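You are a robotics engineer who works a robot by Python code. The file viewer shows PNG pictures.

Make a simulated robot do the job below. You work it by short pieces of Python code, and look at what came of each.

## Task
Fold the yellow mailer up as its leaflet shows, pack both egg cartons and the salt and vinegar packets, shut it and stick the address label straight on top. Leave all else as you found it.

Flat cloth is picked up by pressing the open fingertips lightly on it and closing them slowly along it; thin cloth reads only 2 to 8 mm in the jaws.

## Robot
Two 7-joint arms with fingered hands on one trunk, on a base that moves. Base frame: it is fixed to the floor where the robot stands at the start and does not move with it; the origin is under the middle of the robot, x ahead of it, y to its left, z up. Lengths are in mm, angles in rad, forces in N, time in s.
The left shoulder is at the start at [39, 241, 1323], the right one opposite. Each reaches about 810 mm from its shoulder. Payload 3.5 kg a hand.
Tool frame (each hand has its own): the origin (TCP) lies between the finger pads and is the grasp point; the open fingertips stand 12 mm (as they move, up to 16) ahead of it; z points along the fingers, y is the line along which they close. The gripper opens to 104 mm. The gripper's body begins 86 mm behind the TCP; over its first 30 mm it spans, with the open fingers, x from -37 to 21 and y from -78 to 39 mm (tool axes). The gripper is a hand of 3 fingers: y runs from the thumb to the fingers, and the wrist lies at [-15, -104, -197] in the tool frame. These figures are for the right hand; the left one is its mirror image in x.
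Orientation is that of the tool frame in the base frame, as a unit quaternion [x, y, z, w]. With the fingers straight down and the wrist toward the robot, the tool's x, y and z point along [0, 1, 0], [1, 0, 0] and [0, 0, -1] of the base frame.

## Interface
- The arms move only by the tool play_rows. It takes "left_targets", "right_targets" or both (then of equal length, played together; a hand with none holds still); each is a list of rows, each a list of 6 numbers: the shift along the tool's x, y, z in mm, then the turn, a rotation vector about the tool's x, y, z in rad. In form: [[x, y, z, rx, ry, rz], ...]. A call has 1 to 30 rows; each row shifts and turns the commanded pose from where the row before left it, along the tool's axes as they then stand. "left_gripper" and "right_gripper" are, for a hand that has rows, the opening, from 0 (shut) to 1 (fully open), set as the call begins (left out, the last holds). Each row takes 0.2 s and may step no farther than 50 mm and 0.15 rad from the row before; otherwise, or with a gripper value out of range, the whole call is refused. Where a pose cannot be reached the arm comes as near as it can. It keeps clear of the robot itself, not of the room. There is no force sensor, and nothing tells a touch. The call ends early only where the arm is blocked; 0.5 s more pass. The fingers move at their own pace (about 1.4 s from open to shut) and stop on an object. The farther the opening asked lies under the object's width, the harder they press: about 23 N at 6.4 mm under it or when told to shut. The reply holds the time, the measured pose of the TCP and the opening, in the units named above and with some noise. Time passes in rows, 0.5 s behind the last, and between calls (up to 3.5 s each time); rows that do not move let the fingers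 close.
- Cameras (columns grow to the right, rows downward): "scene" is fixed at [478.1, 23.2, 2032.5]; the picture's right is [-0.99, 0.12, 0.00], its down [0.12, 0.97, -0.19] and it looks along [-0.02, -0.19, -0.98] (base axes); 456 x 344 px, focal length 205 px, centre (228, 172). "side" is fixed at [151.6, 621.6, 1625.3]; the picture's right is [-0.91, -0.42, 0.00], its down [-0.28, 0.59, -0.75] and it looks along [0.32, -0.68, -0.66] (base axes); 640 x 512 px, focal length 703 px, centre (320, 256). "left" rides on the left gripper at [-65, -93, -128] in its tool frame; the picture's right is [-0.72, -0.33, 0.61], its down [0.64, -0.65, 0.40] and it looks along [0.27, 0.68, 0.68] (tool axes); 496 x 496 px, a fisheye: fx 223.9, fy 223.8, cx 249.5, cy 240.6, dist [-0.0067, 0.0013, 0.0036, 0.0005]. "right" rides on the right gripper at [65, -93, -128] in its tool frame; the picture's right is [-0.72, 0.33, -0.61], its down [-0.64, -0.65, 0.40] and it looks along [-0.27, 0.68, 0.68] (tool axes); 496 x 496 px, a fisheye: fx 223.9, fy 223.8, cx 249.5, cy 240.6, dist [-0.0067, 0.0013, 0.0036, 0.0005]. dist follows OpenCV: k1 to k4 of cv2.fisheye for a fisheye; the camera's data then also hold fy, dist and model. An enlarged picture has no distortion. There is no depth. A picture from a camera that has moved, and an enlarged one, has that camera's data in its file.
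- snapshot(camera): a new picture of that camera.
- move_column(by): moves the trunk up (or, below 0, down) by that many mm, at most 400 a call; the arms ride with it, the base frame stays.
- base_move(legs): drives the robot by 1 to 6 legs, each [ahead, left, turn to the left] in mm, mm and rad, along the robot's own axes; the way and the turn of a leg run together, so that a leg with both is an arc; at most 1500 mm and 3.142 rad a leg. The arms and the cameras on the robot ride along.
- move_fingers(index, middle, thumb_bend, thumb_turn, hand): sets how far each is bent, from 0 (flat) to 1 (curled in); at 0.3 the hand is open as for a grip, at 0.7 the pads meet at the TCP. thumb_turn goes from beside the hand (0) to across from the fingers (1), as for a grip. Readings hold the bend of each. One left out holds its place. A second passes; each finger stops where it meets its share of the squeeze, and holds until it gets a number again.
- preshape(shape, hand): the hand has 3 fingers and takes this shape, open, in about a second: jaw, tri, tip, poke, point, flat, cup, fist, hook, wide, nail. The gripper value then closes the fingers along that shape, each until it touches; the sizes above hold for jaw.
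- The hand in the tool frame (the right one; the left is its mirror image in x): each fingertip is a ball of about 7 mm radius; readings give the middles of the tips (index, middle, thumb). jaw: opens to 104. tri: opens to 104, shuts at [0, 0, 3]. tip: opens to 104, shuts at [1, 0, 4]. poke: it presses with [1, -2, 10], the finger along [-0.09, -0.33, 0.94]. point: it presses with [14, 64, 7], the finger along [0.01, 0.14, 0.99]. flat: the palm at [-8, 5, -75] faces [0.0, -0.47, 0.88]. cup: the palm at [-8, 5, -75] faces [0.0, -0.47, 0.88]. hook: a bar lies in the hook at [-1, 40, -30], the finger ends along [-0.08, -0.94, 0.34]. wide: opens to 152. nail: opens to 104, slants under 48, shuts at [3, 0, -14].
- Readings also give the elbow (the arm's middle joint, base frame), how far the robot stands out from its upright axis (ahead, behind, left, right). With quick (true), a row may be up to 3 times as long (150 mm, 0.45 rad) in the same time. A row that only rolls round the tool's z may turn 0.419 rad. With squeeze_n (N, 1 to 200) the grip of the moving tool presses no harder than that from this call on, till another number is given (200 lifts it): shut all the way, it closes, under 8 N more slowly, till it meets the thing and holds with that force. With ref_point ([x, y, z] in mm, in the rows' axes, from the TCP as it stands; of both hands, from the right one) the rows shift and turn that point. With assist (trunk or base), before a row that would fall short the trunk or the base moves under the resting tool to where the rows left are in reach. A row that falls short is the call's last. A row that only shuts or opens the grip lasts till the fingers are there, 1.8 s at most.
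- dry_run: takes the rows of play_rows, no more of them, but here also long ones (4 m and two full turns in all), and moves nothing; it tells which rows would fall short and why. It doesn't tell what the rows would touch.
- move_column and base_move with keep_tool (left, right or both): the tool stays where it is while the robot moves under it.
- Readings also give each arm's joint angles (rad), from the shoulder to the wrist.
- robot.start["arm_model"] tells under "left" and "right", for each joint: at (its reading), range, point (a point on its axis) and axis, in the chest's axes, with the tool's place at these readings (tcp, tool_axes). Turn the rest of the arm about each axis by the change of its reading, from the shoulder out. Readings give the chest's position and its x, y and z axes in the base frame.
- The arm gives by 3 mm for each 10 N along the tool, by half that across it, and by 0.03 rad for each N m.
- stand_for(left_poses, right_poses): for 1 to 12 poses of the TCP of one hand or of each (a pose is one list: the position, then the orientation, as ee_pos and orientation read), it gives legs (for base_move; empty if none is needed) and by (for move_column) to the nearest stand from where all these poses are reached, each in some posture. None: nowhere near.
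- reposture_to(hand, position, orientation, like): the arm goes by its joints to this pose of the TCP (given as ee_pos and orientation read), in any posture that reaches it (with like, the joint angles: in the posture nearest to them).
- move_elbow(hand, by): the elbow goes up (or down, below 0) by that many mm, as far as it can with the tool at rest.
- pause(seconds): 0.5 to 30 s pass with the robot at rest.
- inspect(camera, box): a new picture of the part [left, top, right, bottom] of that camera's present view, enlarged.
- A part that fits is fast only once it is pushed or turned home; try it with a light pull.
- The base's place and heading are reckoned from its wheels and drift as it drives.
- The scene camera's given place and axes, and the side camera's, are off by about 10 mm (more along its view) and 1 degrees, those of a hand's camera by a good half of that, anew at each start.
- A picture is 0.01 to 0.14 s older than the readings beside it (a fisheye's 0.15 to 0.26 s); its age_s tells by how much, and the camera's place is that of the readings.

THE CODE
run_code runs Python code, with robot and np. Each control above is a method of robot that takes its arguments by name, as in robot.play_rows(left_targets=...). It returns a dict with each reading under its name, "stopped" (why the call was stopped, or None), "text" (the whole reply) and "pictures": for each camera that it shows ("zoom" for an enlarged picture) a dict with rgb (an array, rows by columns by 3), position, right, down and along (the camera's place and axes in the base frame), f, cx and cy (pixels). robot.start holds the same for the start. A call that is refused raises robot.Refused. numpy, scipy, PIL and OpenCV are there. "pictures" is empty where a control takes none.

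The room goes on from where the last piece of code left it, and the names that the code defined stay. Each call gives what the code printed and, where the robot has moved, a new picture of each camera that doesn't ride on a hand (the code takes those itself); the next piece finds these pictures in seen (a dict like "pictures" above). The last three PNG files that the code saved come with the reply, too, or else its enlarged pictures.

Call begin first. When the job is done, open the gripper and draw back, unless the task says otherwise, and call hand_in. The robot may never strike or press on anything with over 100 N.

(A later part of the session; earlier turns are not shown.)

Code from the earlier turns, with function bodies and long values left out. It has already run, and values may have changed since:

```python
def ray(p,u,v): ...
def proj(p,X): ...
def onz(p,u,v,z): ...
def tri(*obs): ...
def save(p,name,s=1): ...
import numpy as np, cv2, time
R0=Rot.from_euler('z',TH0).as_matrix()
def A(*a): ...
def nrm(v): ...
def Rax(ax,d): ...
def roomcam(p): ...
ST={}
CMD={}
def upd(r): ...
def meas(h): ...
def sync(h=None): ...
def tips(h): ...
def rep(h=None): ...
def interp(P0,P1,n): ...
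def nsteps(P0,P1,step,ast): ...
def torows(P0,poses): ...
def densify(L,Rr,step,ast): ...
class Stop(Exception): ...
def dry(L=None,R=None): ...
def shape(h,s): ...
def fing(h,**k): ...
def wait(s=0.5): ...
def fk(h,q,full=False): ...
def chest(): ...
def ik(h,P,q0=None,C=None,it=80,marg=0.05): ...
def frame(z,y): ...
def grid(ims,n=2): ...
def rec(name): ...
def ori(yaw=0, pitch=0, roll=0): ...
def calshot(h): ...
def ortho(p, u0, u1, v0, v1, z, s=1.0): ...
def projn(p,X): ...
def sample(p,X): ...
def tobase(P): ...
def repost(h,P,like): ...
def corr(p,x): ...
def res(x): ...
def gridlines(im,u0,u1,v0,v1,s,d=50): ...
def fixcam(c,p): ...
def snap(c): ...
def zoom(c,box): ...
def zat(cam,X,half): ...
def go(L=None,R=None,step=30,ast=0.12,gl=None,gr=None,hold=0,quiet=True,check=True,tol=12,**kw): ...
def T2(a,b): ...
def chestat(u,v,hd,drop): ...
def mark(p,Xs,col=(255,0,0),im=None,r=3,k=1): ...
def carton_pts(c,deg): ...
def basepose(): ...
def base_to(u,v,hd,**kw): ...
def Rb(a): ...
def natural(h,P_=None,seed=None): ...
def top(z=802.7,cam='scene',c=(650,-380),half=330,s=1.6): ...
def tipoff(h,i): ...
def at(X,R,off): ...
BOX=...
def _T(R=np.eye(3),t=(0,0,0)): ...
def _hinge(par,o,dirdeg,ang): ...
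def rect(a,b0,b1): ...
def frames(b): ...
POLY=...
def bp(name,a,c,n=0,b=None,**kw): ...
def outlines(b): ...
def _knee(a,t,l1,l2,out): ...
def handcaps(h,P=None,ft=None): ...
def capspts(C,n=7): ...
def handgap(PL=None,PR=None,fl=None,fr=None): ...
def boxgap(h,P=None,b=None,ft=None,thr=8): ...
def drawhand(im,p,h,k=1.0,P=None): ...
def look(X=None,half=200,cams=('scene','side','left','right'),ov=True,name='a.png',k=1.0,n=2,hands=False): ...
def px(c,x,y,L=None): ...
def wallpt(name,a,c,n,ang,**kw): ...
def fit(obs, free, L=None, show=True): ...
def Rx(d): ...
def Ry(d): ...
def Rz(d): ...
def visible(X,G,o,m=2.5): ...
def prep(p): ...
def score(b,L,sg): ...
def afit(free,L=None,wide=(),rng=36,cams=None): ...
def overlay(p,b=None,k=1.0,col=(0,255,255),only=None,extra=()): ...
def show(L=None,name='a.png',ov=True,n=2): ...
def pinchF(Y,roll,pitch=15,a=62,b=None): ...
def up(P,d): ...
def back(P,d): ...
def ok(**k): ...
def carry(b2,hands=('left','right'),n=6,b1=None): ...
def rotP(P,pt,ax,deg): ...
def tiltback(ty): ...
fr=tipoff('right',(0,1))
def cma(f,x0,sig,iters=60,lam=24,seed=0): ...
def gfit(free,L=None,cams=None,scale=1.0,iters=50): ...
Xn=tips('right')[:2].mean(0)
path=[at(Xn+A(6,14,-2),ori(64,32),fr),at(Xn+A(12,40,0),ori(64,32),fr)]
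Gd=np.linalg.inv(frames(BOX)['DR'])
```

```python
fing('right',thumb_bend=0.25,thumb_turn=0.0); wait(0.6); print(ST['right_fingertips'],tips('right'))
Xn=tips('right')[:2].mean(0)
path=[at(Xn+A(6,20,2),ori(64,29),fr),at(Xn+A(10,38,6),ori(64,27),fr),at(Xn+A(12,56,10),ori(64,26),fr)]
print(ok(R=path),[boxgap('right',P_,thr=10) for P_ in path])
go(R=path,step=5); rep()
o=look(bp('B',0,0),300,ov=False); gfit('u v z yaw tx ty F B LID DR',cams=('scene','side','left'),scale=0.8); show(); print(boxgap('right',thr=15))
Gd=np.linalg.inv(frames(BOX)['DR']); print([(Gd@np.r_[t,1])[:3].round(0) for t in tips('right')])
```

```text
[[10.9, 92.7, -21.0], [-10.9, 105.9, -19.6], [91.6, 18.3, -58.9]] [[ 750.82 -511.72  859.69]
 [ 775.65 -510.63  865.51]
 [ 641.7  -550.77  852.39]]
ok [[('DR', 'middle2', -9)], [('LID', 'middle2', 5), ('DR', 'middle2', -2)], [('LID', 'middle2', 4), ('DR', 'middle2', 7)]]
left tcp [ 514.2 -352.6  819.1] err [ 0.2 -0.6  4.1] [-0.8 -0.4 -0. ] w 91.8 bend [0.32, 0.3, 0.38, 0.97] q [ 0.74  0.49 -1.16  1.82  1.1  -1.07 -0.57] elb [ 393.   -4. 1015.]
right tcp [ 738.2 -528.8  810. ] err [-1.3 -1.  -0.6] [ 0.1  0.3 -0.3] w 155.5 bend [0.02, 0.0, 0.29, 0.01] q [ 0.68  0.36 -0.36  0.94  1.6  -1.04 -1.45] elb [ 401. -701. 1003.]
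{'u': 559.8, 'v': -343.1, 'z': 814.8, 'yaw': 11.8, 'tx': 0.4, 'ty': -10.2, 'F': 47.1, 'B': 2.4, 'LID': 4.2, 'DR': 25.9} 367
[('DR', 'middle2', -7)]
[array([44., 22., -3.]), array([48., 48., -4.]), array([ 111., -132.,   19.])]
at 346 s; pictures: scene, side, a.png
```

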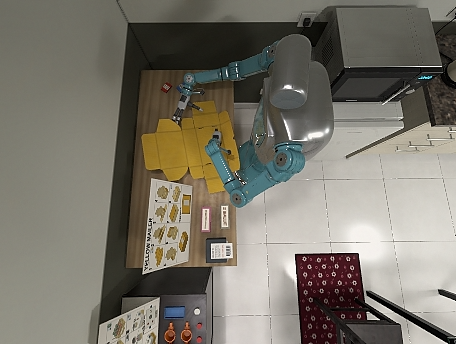

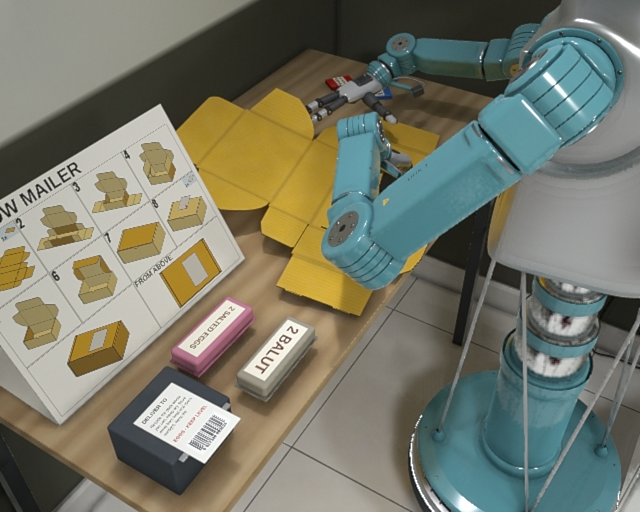

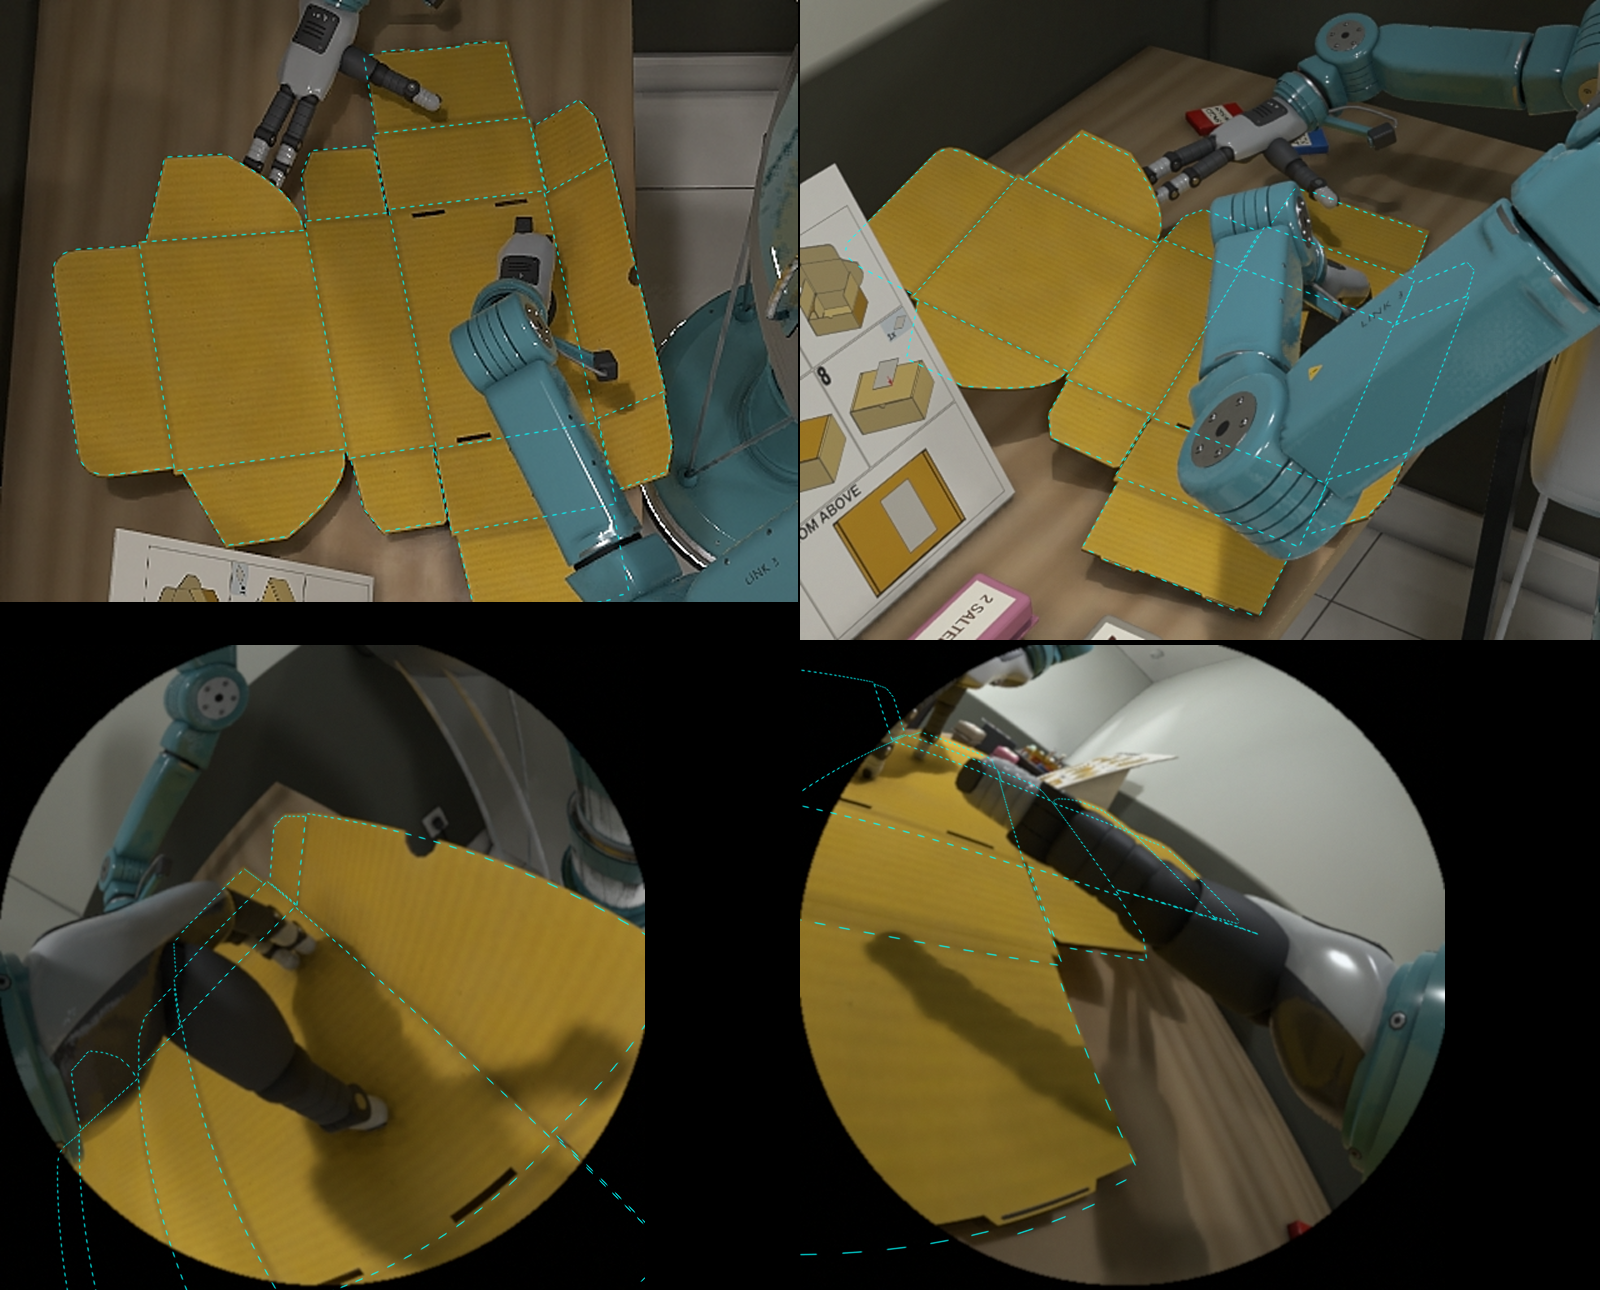

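```python
Xn=tips('right')[:2].mean(0)
go(R=[at(Xn+A(-8,-30,-8),ori(62,24),fr),at(Xn+A(-14,-55,-30),ori(58,18),fr),at(Xn+A(-25,-90,-45),ori(56,12),fr)],step=8)
go(L=(CMD['left'][0]+A(0,0,80),None),R=at(Xn+A(-60,-130,60),ori(50,0),fr),step=20); rep()
BOX.update(z=801.4,tx=0,ty=0,B=0,LID=0,DR=5,yaw=6)
o=look(bp('B',0,0),300,ov=False); gfit('u v yaw F B LID DR'); show()
```

```text
left tcp [ 513.7 -352.4  895.5] err [-0.3 -0.4  0.5] [ 0.1 -0.1 -0.1] w 98.4 bend [0.32, 0.3, 0.32, 0.99] q [ 0.86  0.5  -1.1   1.98  1.16 -1.23 -0.4 ] elb [ 415.   -1. 1039.]
right tcp [ 649.6 -663.8  911.8] err [-0.8 -0.9 -0.3] [-0.1 -0.2 -0.2] w 155.9 bend [0.0, 0.0, 0.29, 0.01] q [ 0.53  0.9  -0.38  1.74  1.29 -1.21 -0.51] elb [ 333. -833. 1064.]
{'u': 558.9, 'v': -339.8, 'yaw': 11.7, 'F': 48.2, 'B': -0.0, 'LID': -0.7, 'DR': 14.1} 534
at 354 s; pictures: scene, side, a.png
```

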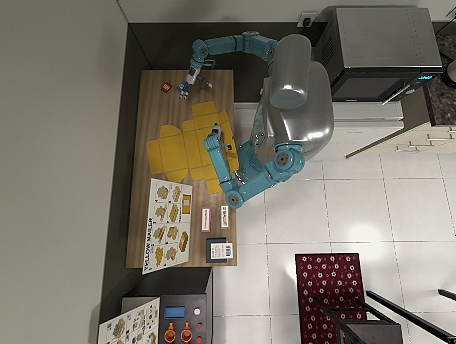

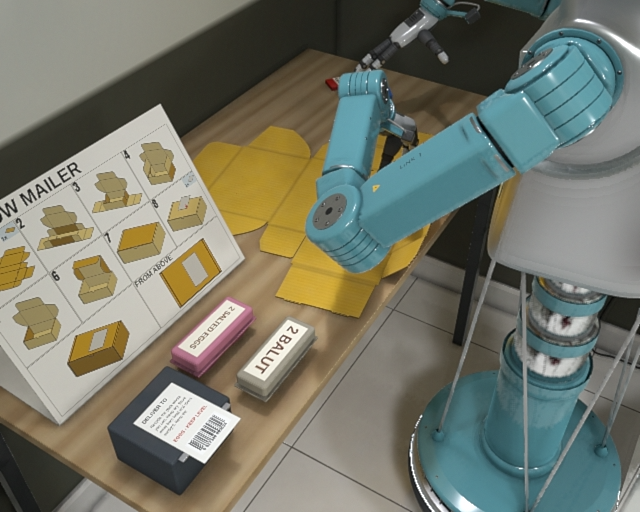

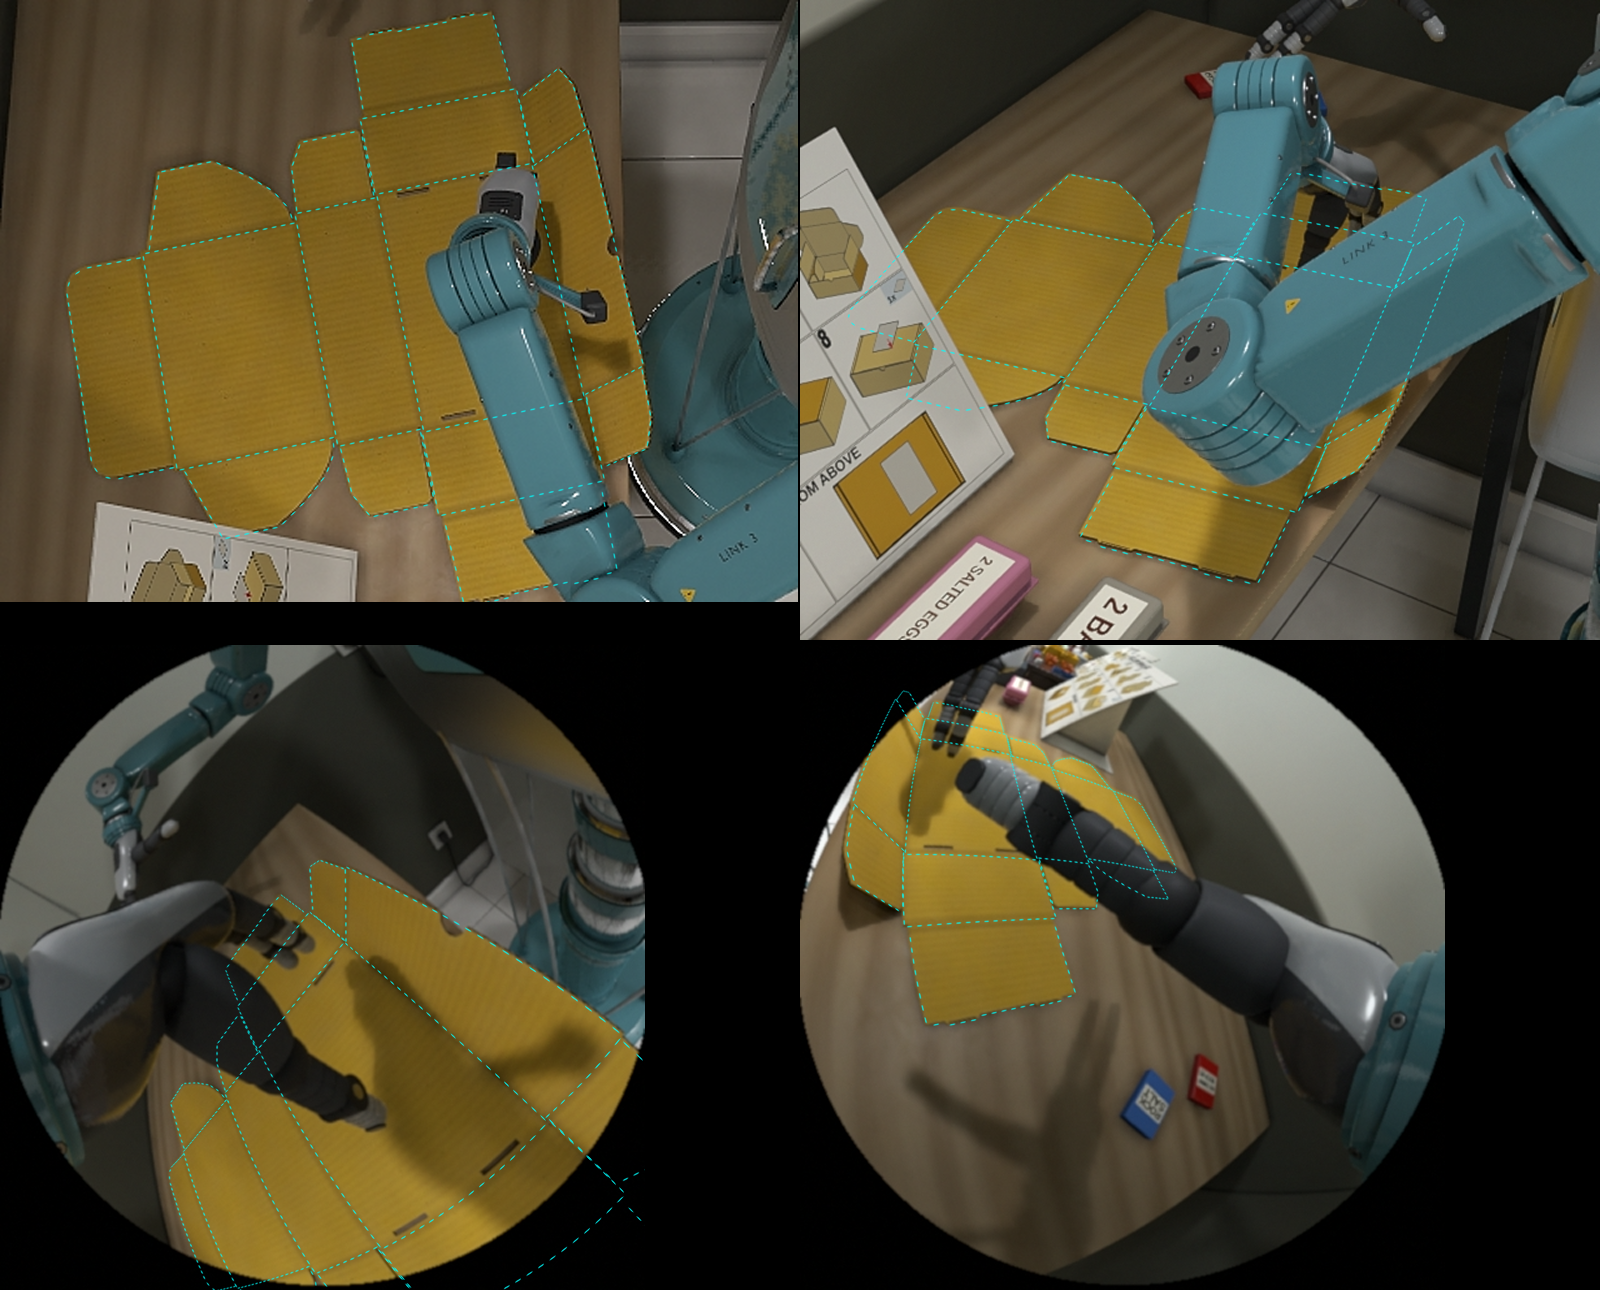

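```python
upd(robot.move_column(by=100)); sync()
shape('right','jaw'); go(L=(None,None),R=(None,None),gl=0.45,gr=0.45,hold=4)
roll,pitch=48,18
def pinch2(Y=92,a=62,roll=48,pitch=18):
    PL=pinchF(Y,-roll,pitch,a); PR=pinchF(-Y,roll,pitch,a); Rb_=Rz(BOX['yaw'])
    return dict(L=[(PL[0]+Rb_@A(15,20,80),PL[1]),(PL[0]+Rb_@A(-8,5,32),PL[1])],R=[(PR[0]+Rb_@A(15,-20,80),PR[1]),(PR[0]+Rb_@A(-8,-5,32),PR[1])]),dict(L=PL,R=PR)
pre,fin=pinch2(); print(ok(L=pre['L']+[fin['L']],R=pre['R']+[fin['R']]),boxgap('left',pre['L'][1]),boxgap('left',fin['L']))
go(**pre); go(**fin,step=10); go(L=(None,None),R=(None,None),gl=0,gr=0,squeeze_n=10); go(L=(None,None),R=(None,None),hold=2); rep()
B2=dict(BOX,u=548,v=-385,yaw=-10); print(ok(**carry(B2)))
```

```text
ok [] []
left tcp [ 422.8 -274.9  850.4] err [ 0.4 -0.8  2.8] [ 0.3 -0.3 -0.1] w 2.2 bend [0.7, 0.68, 0.68, 1.0] q [-0.55  0.38 -0.45  1.8   0.52  0.16  0.38] elb [  56.  -27. 1083.]
right tcp [ 460.2 -454.4  847.2] err [ 0.4 -0.1 -0.4] [-0.3 -0.1  0. ] w 3.0 bend [0.71, 0.66, 0.69, 1.0] q [-0.35  0.35 -0.25  1.67  1.78 -0.55 -0.91] elb [ 115. -703. 1059.]
ok
at 367 s; pictures: scene, side
```

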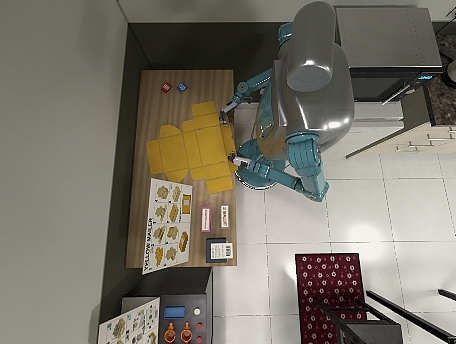

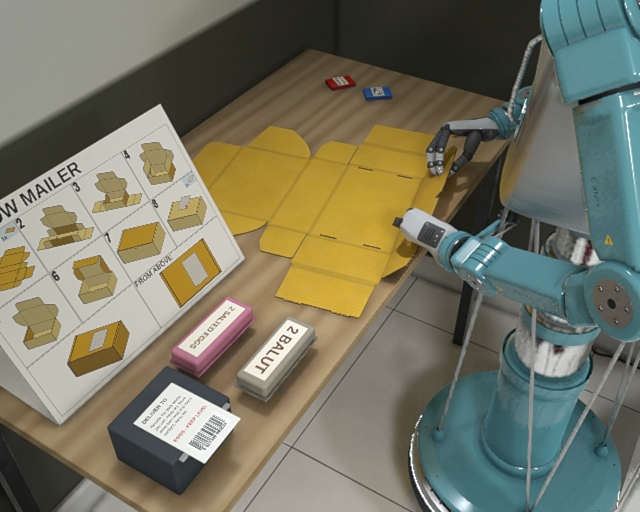

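```python
go(**carry(B2),step=8,ast=0.03); BOX.update(B2)
go(R=(None,None),gr=0.4)
go(R=[(CMD['right'][0]+A(0,-5,40),None),(CMD['right'][0]+A(70,-60,90),None),(A(620,-500,900),ori(55))],step=25); go(R=(None,None),gr=1.0)
o=look(bp('B',0,0),300,ov=False); gfit('u v yaw F',scale=0.6)
def holdpose(h,X,Y,yawrel,z,pitch=0): p=bp('floor',X,Y); return (A(p[0],p[1],z),ori(BOX['yaw']+yawrel,pitch))
PH=holdpose('right',126,-25,76,809,1)
hp=bp('B',0,0); axY=Rz(BOX['yaw'])[:,1]; P0=CMD['left']
def lift(d,k=0.85): return (rotP(P0,hp,axY,d)[0],Rax(axY,d*k)@P0[1])
print(ok(R=[up(PH,30),PH]),ok(L=[lift(d) for d in range(10,71,10)]))
for d in (30,50,60,70):
    M=_T(Rax(axY,d),hp-Rax(axY,d)@hp)@frames(BOX)['floor']; b=dict(BOX,u=M[0,3],v=M[1,3],z=M[2,3],ty=d,B=d)
    print(d,handgap(lift(d),PH),boxgap('right',PH,b,thr=25),lift(d)[0].round(0))
```

```text
{'u': 550.4, 'v': -381.8, 'yaw': -9.2, 'F': 48.1} 574
ok ok
30 (180, 'middle1', 'palm') [('floor', 'thumb', 23), ('B', 'middle2', -5), ('LID', 'middle2', 3), ('table', 'middle2', -2)] [ 495. -281.  941.]
50 (156, 'middle1', 'palm') [('floor', 'thumb', 23), ('B', 'middle2', -5), ('LID', 'middle2', 3), ('table', 'middle2', -2)] [ 551. -291.  984.]
60 (145, 'middle1', 'palm') [('floor', 'cam', 13), ('F', 'cam', 8), ('B', 'middle2', -5), ('FR', 'cam', 10), ('SR', 'cam', 16), ('LID', 'middle2', 3), ('table', 'middle2', -2)] [ 584. -296.  998.]
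70 (136, 'middle2', 'palm') [('floor', 'cam', -14), ('F', 'cam', -12), ('B', 'middle2', -5), ('FR', 'cam', -6), ('SR', 'cam', -4), ('LID', 'middle2', 3), ('table', 'middle2', -2)] [ 618. -301. 1005.]
at 385 s; pictures: scene, side, a.png
```

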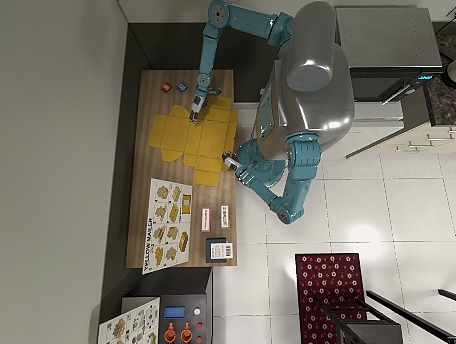

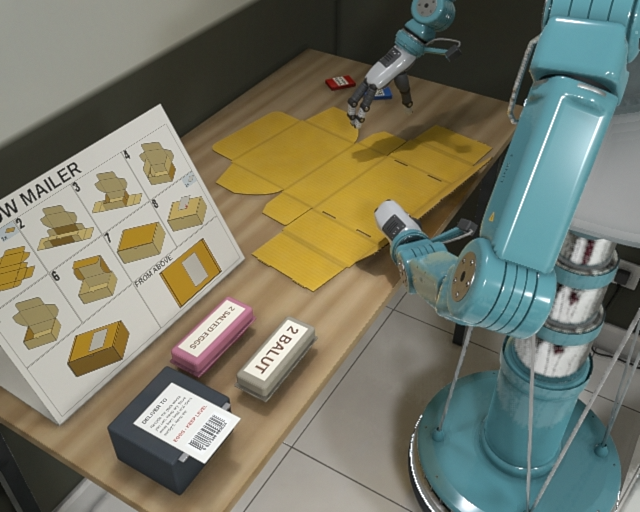

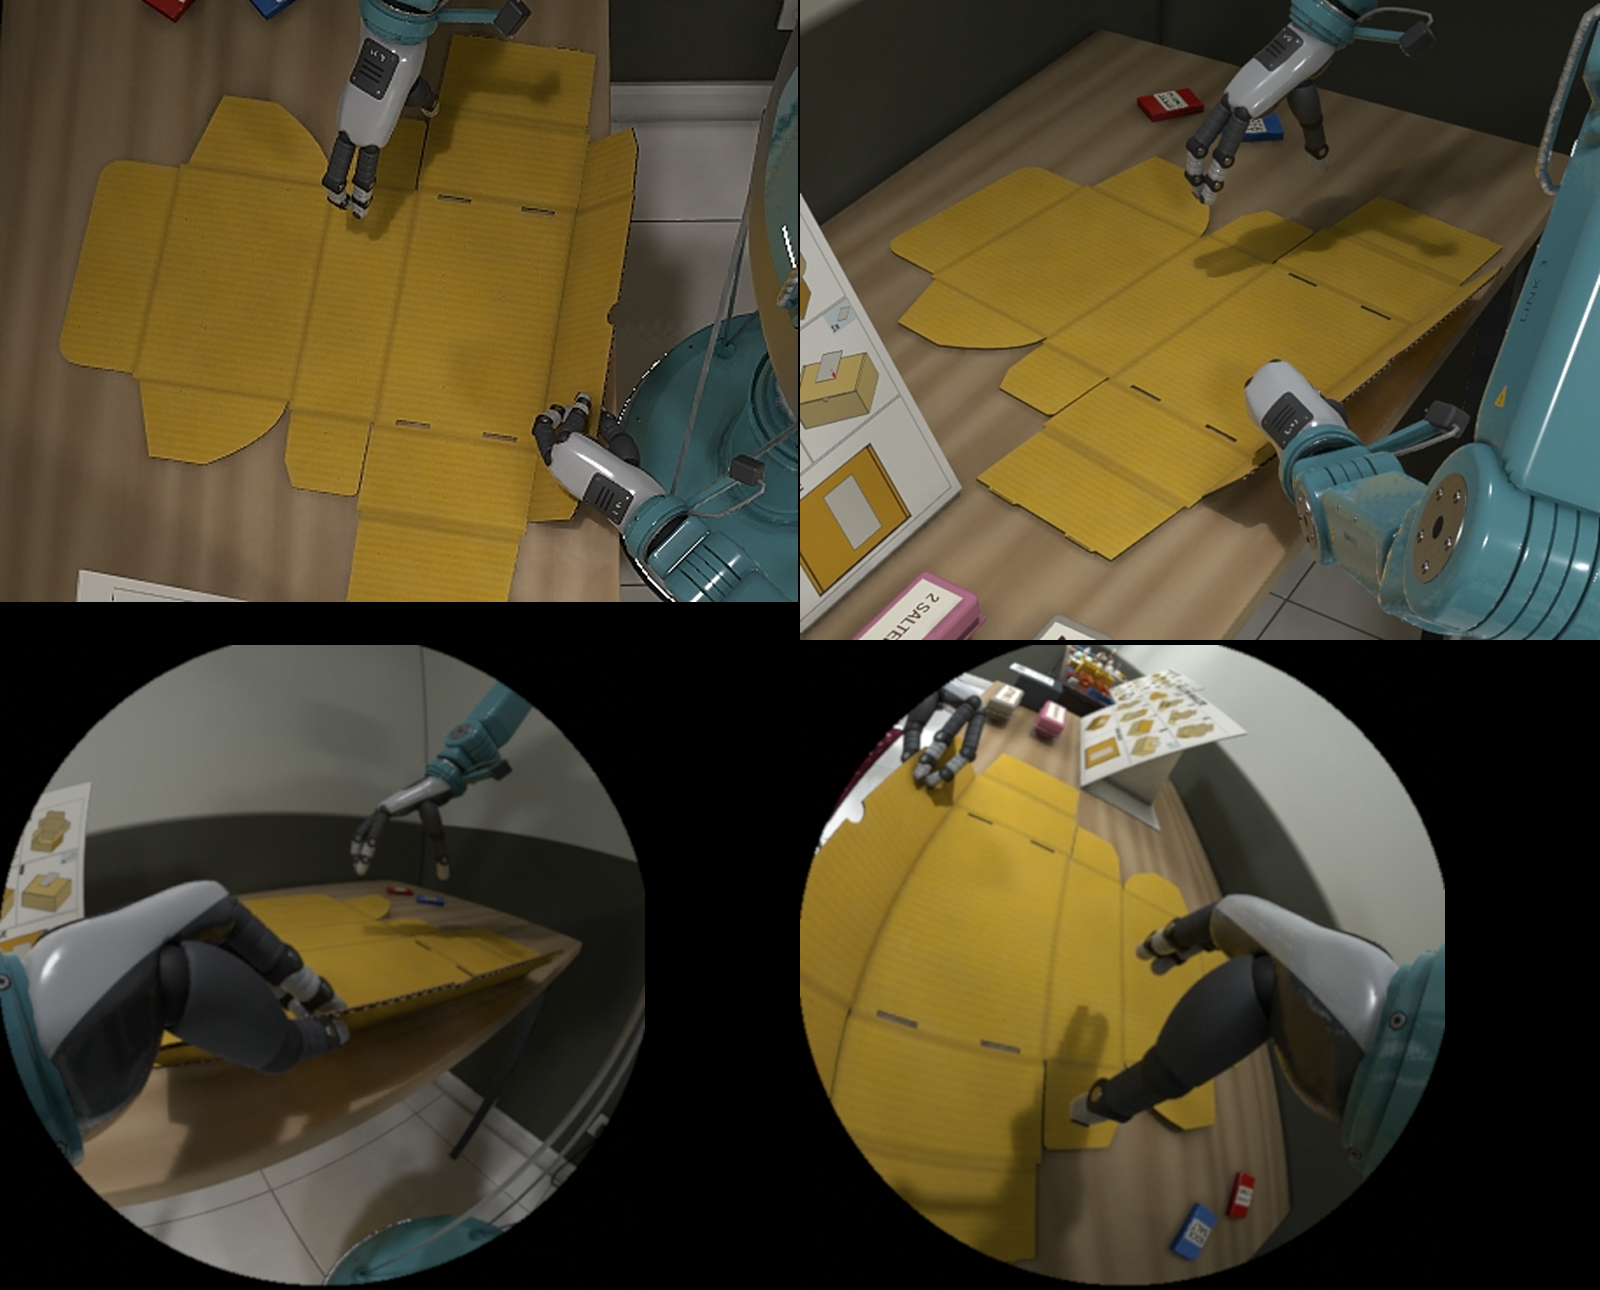

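```python
PH=holdpose('right',122,-25,78,808.5,1)
go(R=[up(PH,40),up(PH,12)]); go(R=PH,step=4); rep('right')
def armgap(h,b=None):
    p,R=meas(h); w=p+R@A(-15 if h=='right' else 15,-104,-197); e=R0.T@np.array(ST[h+'_elbow']); X=np.linspace(w,e,20); G=frames(b or BOX); best=(1e9,'')
    for k in POLY:
        L=(X-G[k][:3,3])@G[k][:3,:3]; pl=np.array(POLY[k],np.float32)
        d2=np.array([max(0,-cv2.pointPolygonTest(pl,(float(q[0]),float(q[1])),True)) for q in L]); best=min(best,(round(float(np.hypot(d2,L[:,2]).min()-45)),k))
    return best
def tilted(d):
    M=_T(Rax(axY,d),hp-Rax(axY,d)@hp)@frames(BOX)['floor']; return dict(BOX,u=M[0,3],v=M[1,3],z=M[2,3],ty=d,B=d)
for d in (30,40,50,55): print(d,armgap('right',tilted(d)),boxgap('right',None,tilted(d),thr=25))
```

```text
right tcp [ 668.2 -424.8  812.8] err [1.3 1.1 4.3] [ 0.5 -0.4  0.4] w 94.2 bend [0.3, 0.31, 0.35, 0.97] q [ 1.12  0.25 -1.94  0.83  2.34 -0.41 -1.2 ] elb [ 459. -651. 1183.]
30 (129, 'FR') [('floor', 'thumb', 24), ('B', 'thumb', -1), ('LID', 'middle2', 11), ('table', 'thumb', 2)]
40 (91, 'FR') [('floor', 'thumb', 24), ('B', 'thumb', -1), ('LID', 'middle2', 11), ('table', 'thumb', 2)]
50 (54, 'FR') [('floor', 'thumb', 24), ('B', 'thumb', -1), ('LID', 'middle2', 11), ('table', 'thumb', 2)]
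55 (36, 'FR') [('floor', 'thumb', 24), ('F', 'cam', 19), ('B', 'thumb', -1), ('FR', 'cam', 19), ('LID', 'middle2', 11), ('table', 'thumb', 2)]
at 390 s; pictures: scene, side
```

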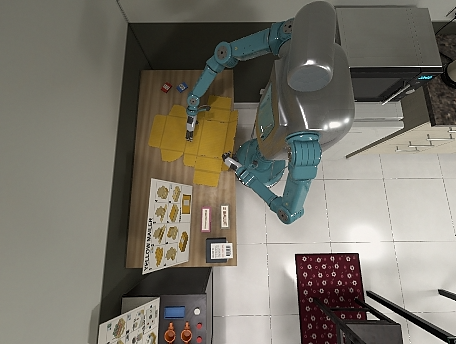

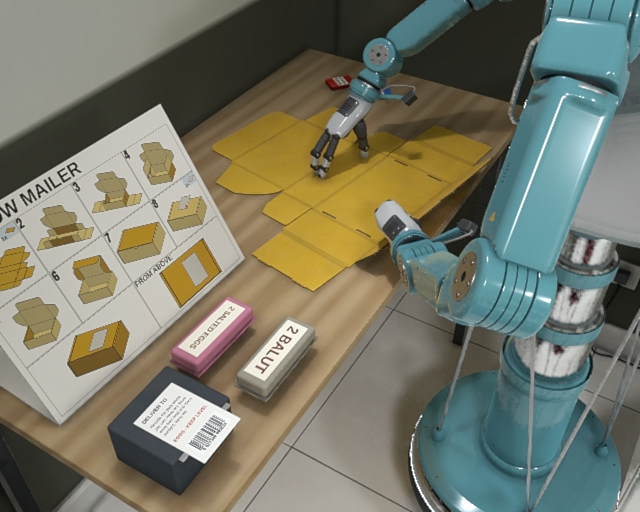

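```python
go(L=(None,None),gl=0,squeeze_n=16)
go(L=[lift(d) for d in range(5,31,5)],step=8); rep()
go(L=[lift(d) for d in range(35,56,5)],step=8); rep()
Bflat=dict(BOX); BOX.update(tilted(55))
o=look(bp('B',0,0)+A(0,0,60),280,ov=False); gfit('u v z yaw tx ty F B LID',scale=0.7); show()
```

```text
left tcp [ 494.2 -282.3  942.7] err [-0.6 -0.8  1.3] [ 0.1 -0.3 -0.4] w 0.9 bend [0.7, 0.7, 0.67, 1.0] q [ 0.21  0.85 -0.83  2.04  0.88 -0.56  0.93] elb [ 249.   91. 1126.]
right tcp [ 667.6 -424.1  813.6] err [0.7 1.9 5.1] [-0.   0.1  0.5] w 91.6 bend [0.3, 0.3, 0.38, 0.97] q [ 1.13  0.24 -1.95  0.83  2.34 -0.42 -1.18] elb [ 461. -648. 1185.]
left tcp [ 566.3 -293.6  992.5] err [-0.7 -0.4  0.9] [ 0.1 -0.2 -0.2] w 0.7 bend [0.7, 0.71, 0.67, 1.0] q [ 0.63  0.67 -0.85  1.78  1.26 -1.07  1.  ] elb [ 348.   48. 1136.]
right tcp [ 667.7 -424.   813.1] err [0.8 2.  4.6] [-0.   0.1  0.5] w 91.3 bend [0.3, 0.3, 0.38, 0.97] q [ 1.13  0.24 -1.96  0.83  2.34 -0.42 -1.18] elb [ 461. -648. 1183.]
{'u': 582.2, 'v': -387.2, 'z': 869.1, 'yaw': -9.1, 'tx': -0.1, 'ty': 53.5, 'F': 47.9, 'B': 51.0, 'LID': 1.2} 430
at 401 s; pictures: scene, side, a.png
```

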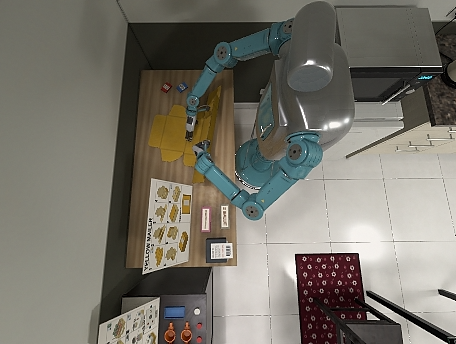

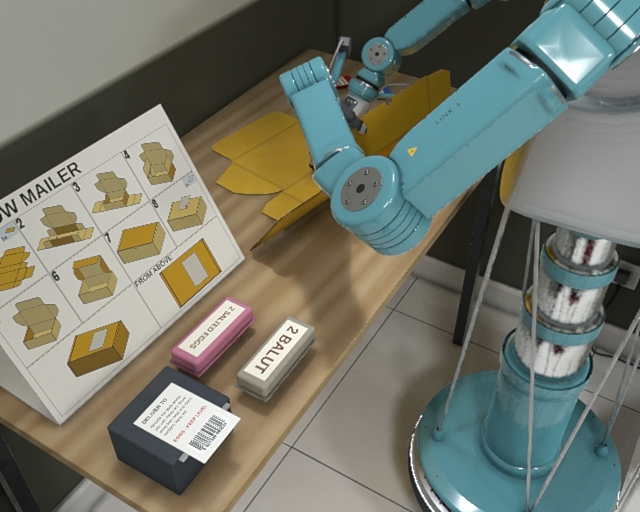

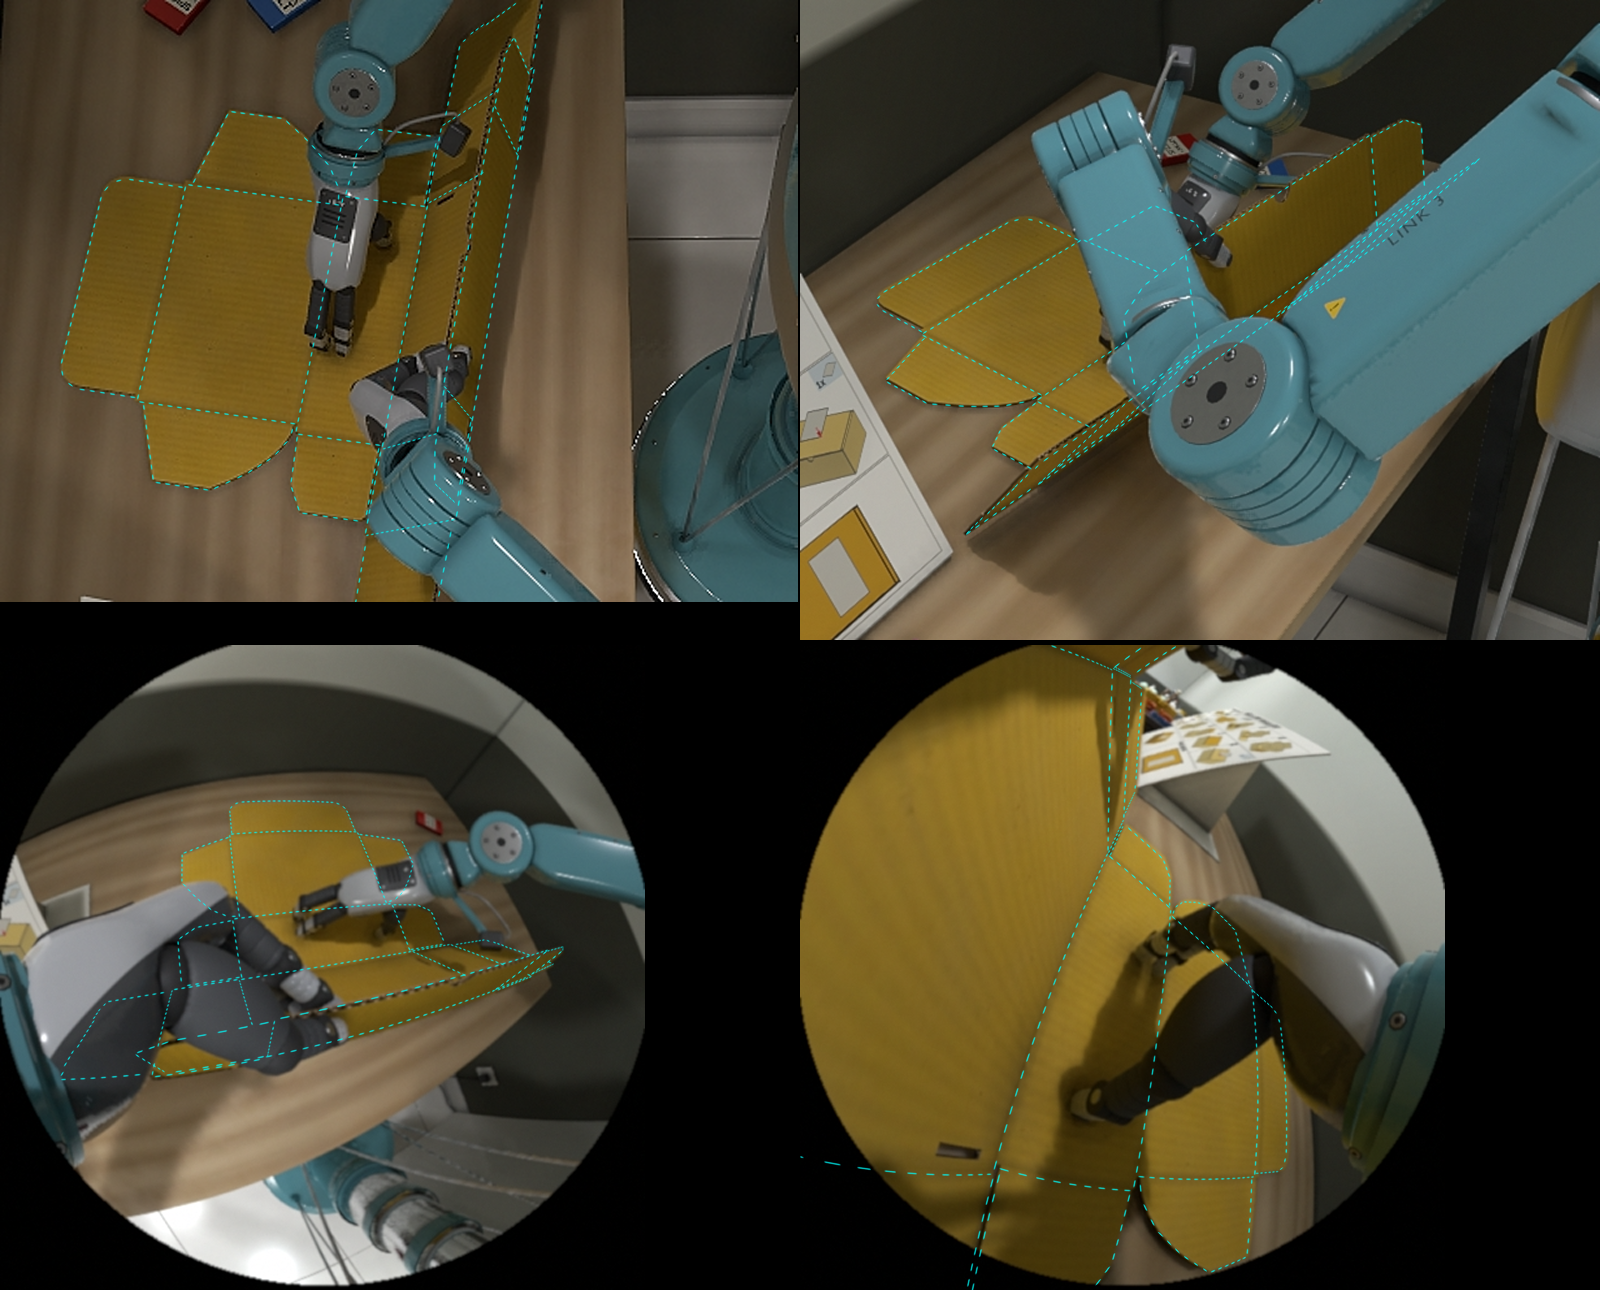

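```python
go(L=[lift(61)],step=6); wait(0.5)
go(L=[lift(d) for d in (55,47,40)],step=10)
go(R=[up(PH,30),(PH[0]+A(-10,-120,110),PH[1]),(A(600,-720,960),ori(55))],step=20)
go(L=[lift(d) for d in (32,24,16,8,0)],step=10); rep()
BOX.update(Bflat); BOX['B']=30
o=look(bp('B',0,0)+A(0,0,40),280,ov=False); afit('B',wide='B'); gfit('u v z yaw ty F B LID',scale=0.7); show()
```

```text
left tcp [ 446.  -272.4  851.3] err [0.5 1.1 3.7] [-0.3 -0.4 -0.1] w 0.9 bend [0.7, 0.69, 0.68, 1.0] q [-0.04  0.78 -0.96  1.7   0.58  0.24  0.68] elb [ 191.   70. 1102.]
right tcp [ 599.2 -720.8  959.7] err [-0.8 -0.8 -0.3] [0.2 0.2 0.4] w 101.6 bend [0.3, 0.3, 0.3, 0.97] q [ 1.56  1.22 -2.1   1.59  2.23 -0.53 -1.1 ] elb [ 328. -880. 1308.]
{'B': 37.7}
{'u': 545.4, 'v': -385.9, 'z': 800.3, 'yaw': -11.9, 'ty': -0.6, 'F': 52.4, 'B': 26.3, 'LID': 2.7} 649
at 417 s; pictures: scene, side, a.png
```

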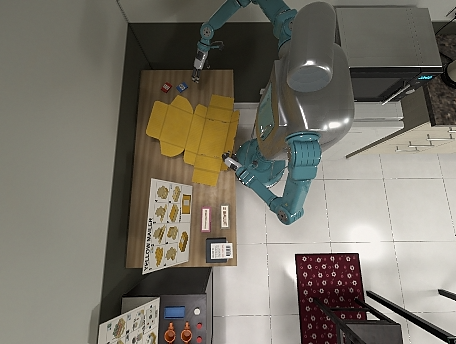

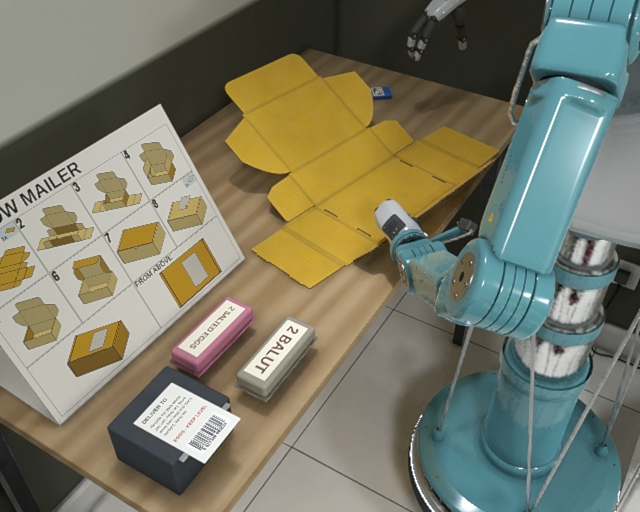

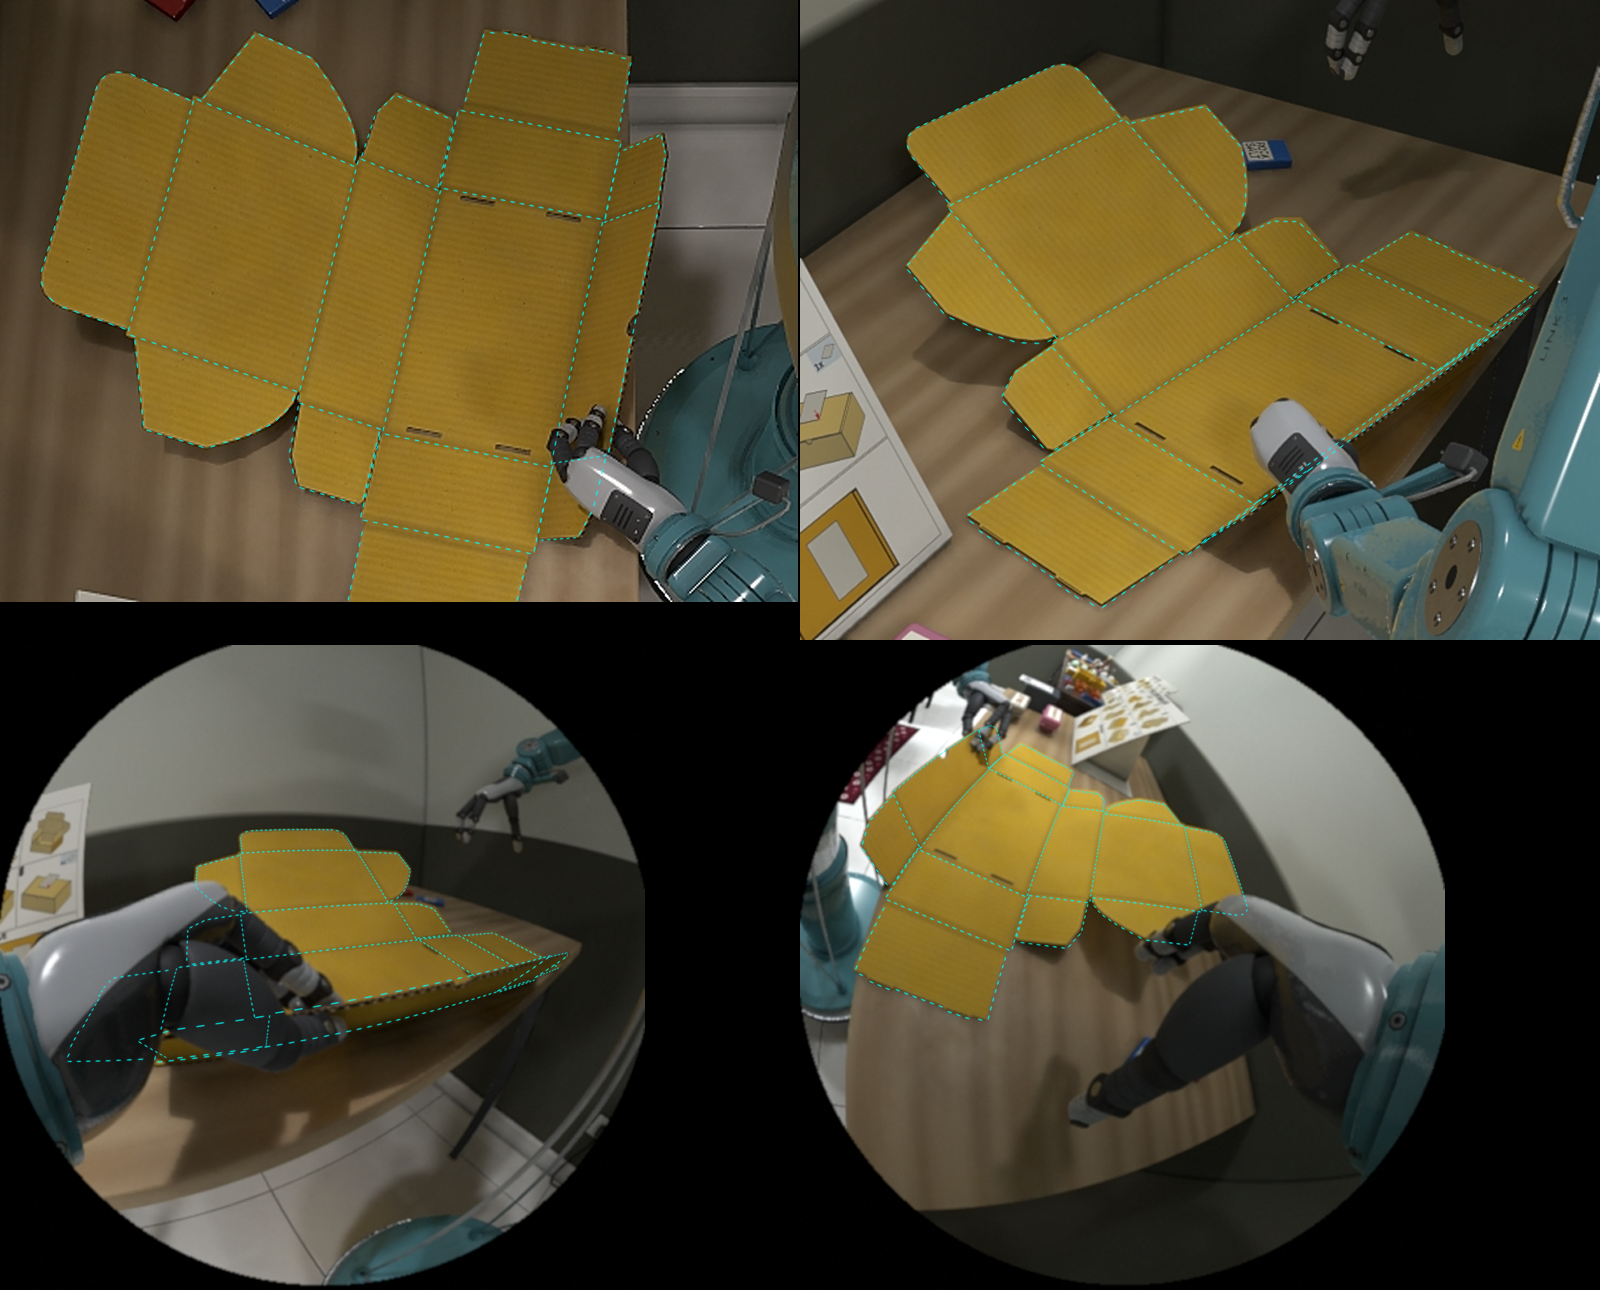

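```python
go(L=(None,None),gl=0.35)
go(L=[(CMD['left'][0]+A(-10,4,25),None),(CMD['left'][0]+A(5,5,60),None),(A(520,-360,915),ori(-70))],step=15)
natural('right',(A(600,-690,990),ori(50)),[0.3,0.8,-0.3,1.7,1.2,-1.2,-0.5])
upd(robot.move_column(by=-85,keep_tool='both')); 
shape('right','point'); fing('right',index=0,middle=0); fing('right',index=0,middle=0); print(ST['right_fingertips'])
go(L=(None,None),gl=1.0)
o=look(bp('B',0,0)+A(0,0,40),280,ov=False); gfit('u v z yaw ty F B LID',scale=0.7)
def holdL(X,Y,z,roll=0,yawrel=-90,pitch=1): p=bp('floor',X,Y); return (A(p[0],p[1],z),ori(BOX['yaw']+yawrel,pitch,roll))
for roll in (15,-15):
    PH=holdL(-22,-25,808,roll,-85); print(roll,PH[1][:,2],boxgap('left',PH,thr=25),ok(L=[up(PH,60),PH]))
```

```text
ik [ 0.27  0.91 -0.21  1.77  1.3  -1.2  -0.61] 0.0 elbow [ 273. -840. 1155.]
right tcp [ 600.8 -690.5  989.3] err [0. 0. 0.] [0. 0. 0.] w 101.6 bend [0.3, 0.3, 0.3, 0.97] q [ 0.28  0.92 -0.22  1.76  1.32 -1.2  -0.61] elb [ 274. -841. 1154.]
[[10.8, 95.0, -23.6], [-10.2, 3.1, -25.2], [18.0, 31.3, -26.3]]
{'u': 546.5, 'v': -385.6, 'z': 800.8, 'yaw': -12.1, 'ty': 0.0, 'F': 47.3, 'B': 28.0, 'LID': 2.1} 614
15 [ 0.25 -0.05 -0.97] [('floor', 'thumb', -6), ('table', 'thumb', -3)] ok
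-15 [-0.26  0.02 -0.97] [('floor', 'middle2', -7), ('table', 'middle2', -5)] ok
at 440 s; pictures: scene, side, a.png
```

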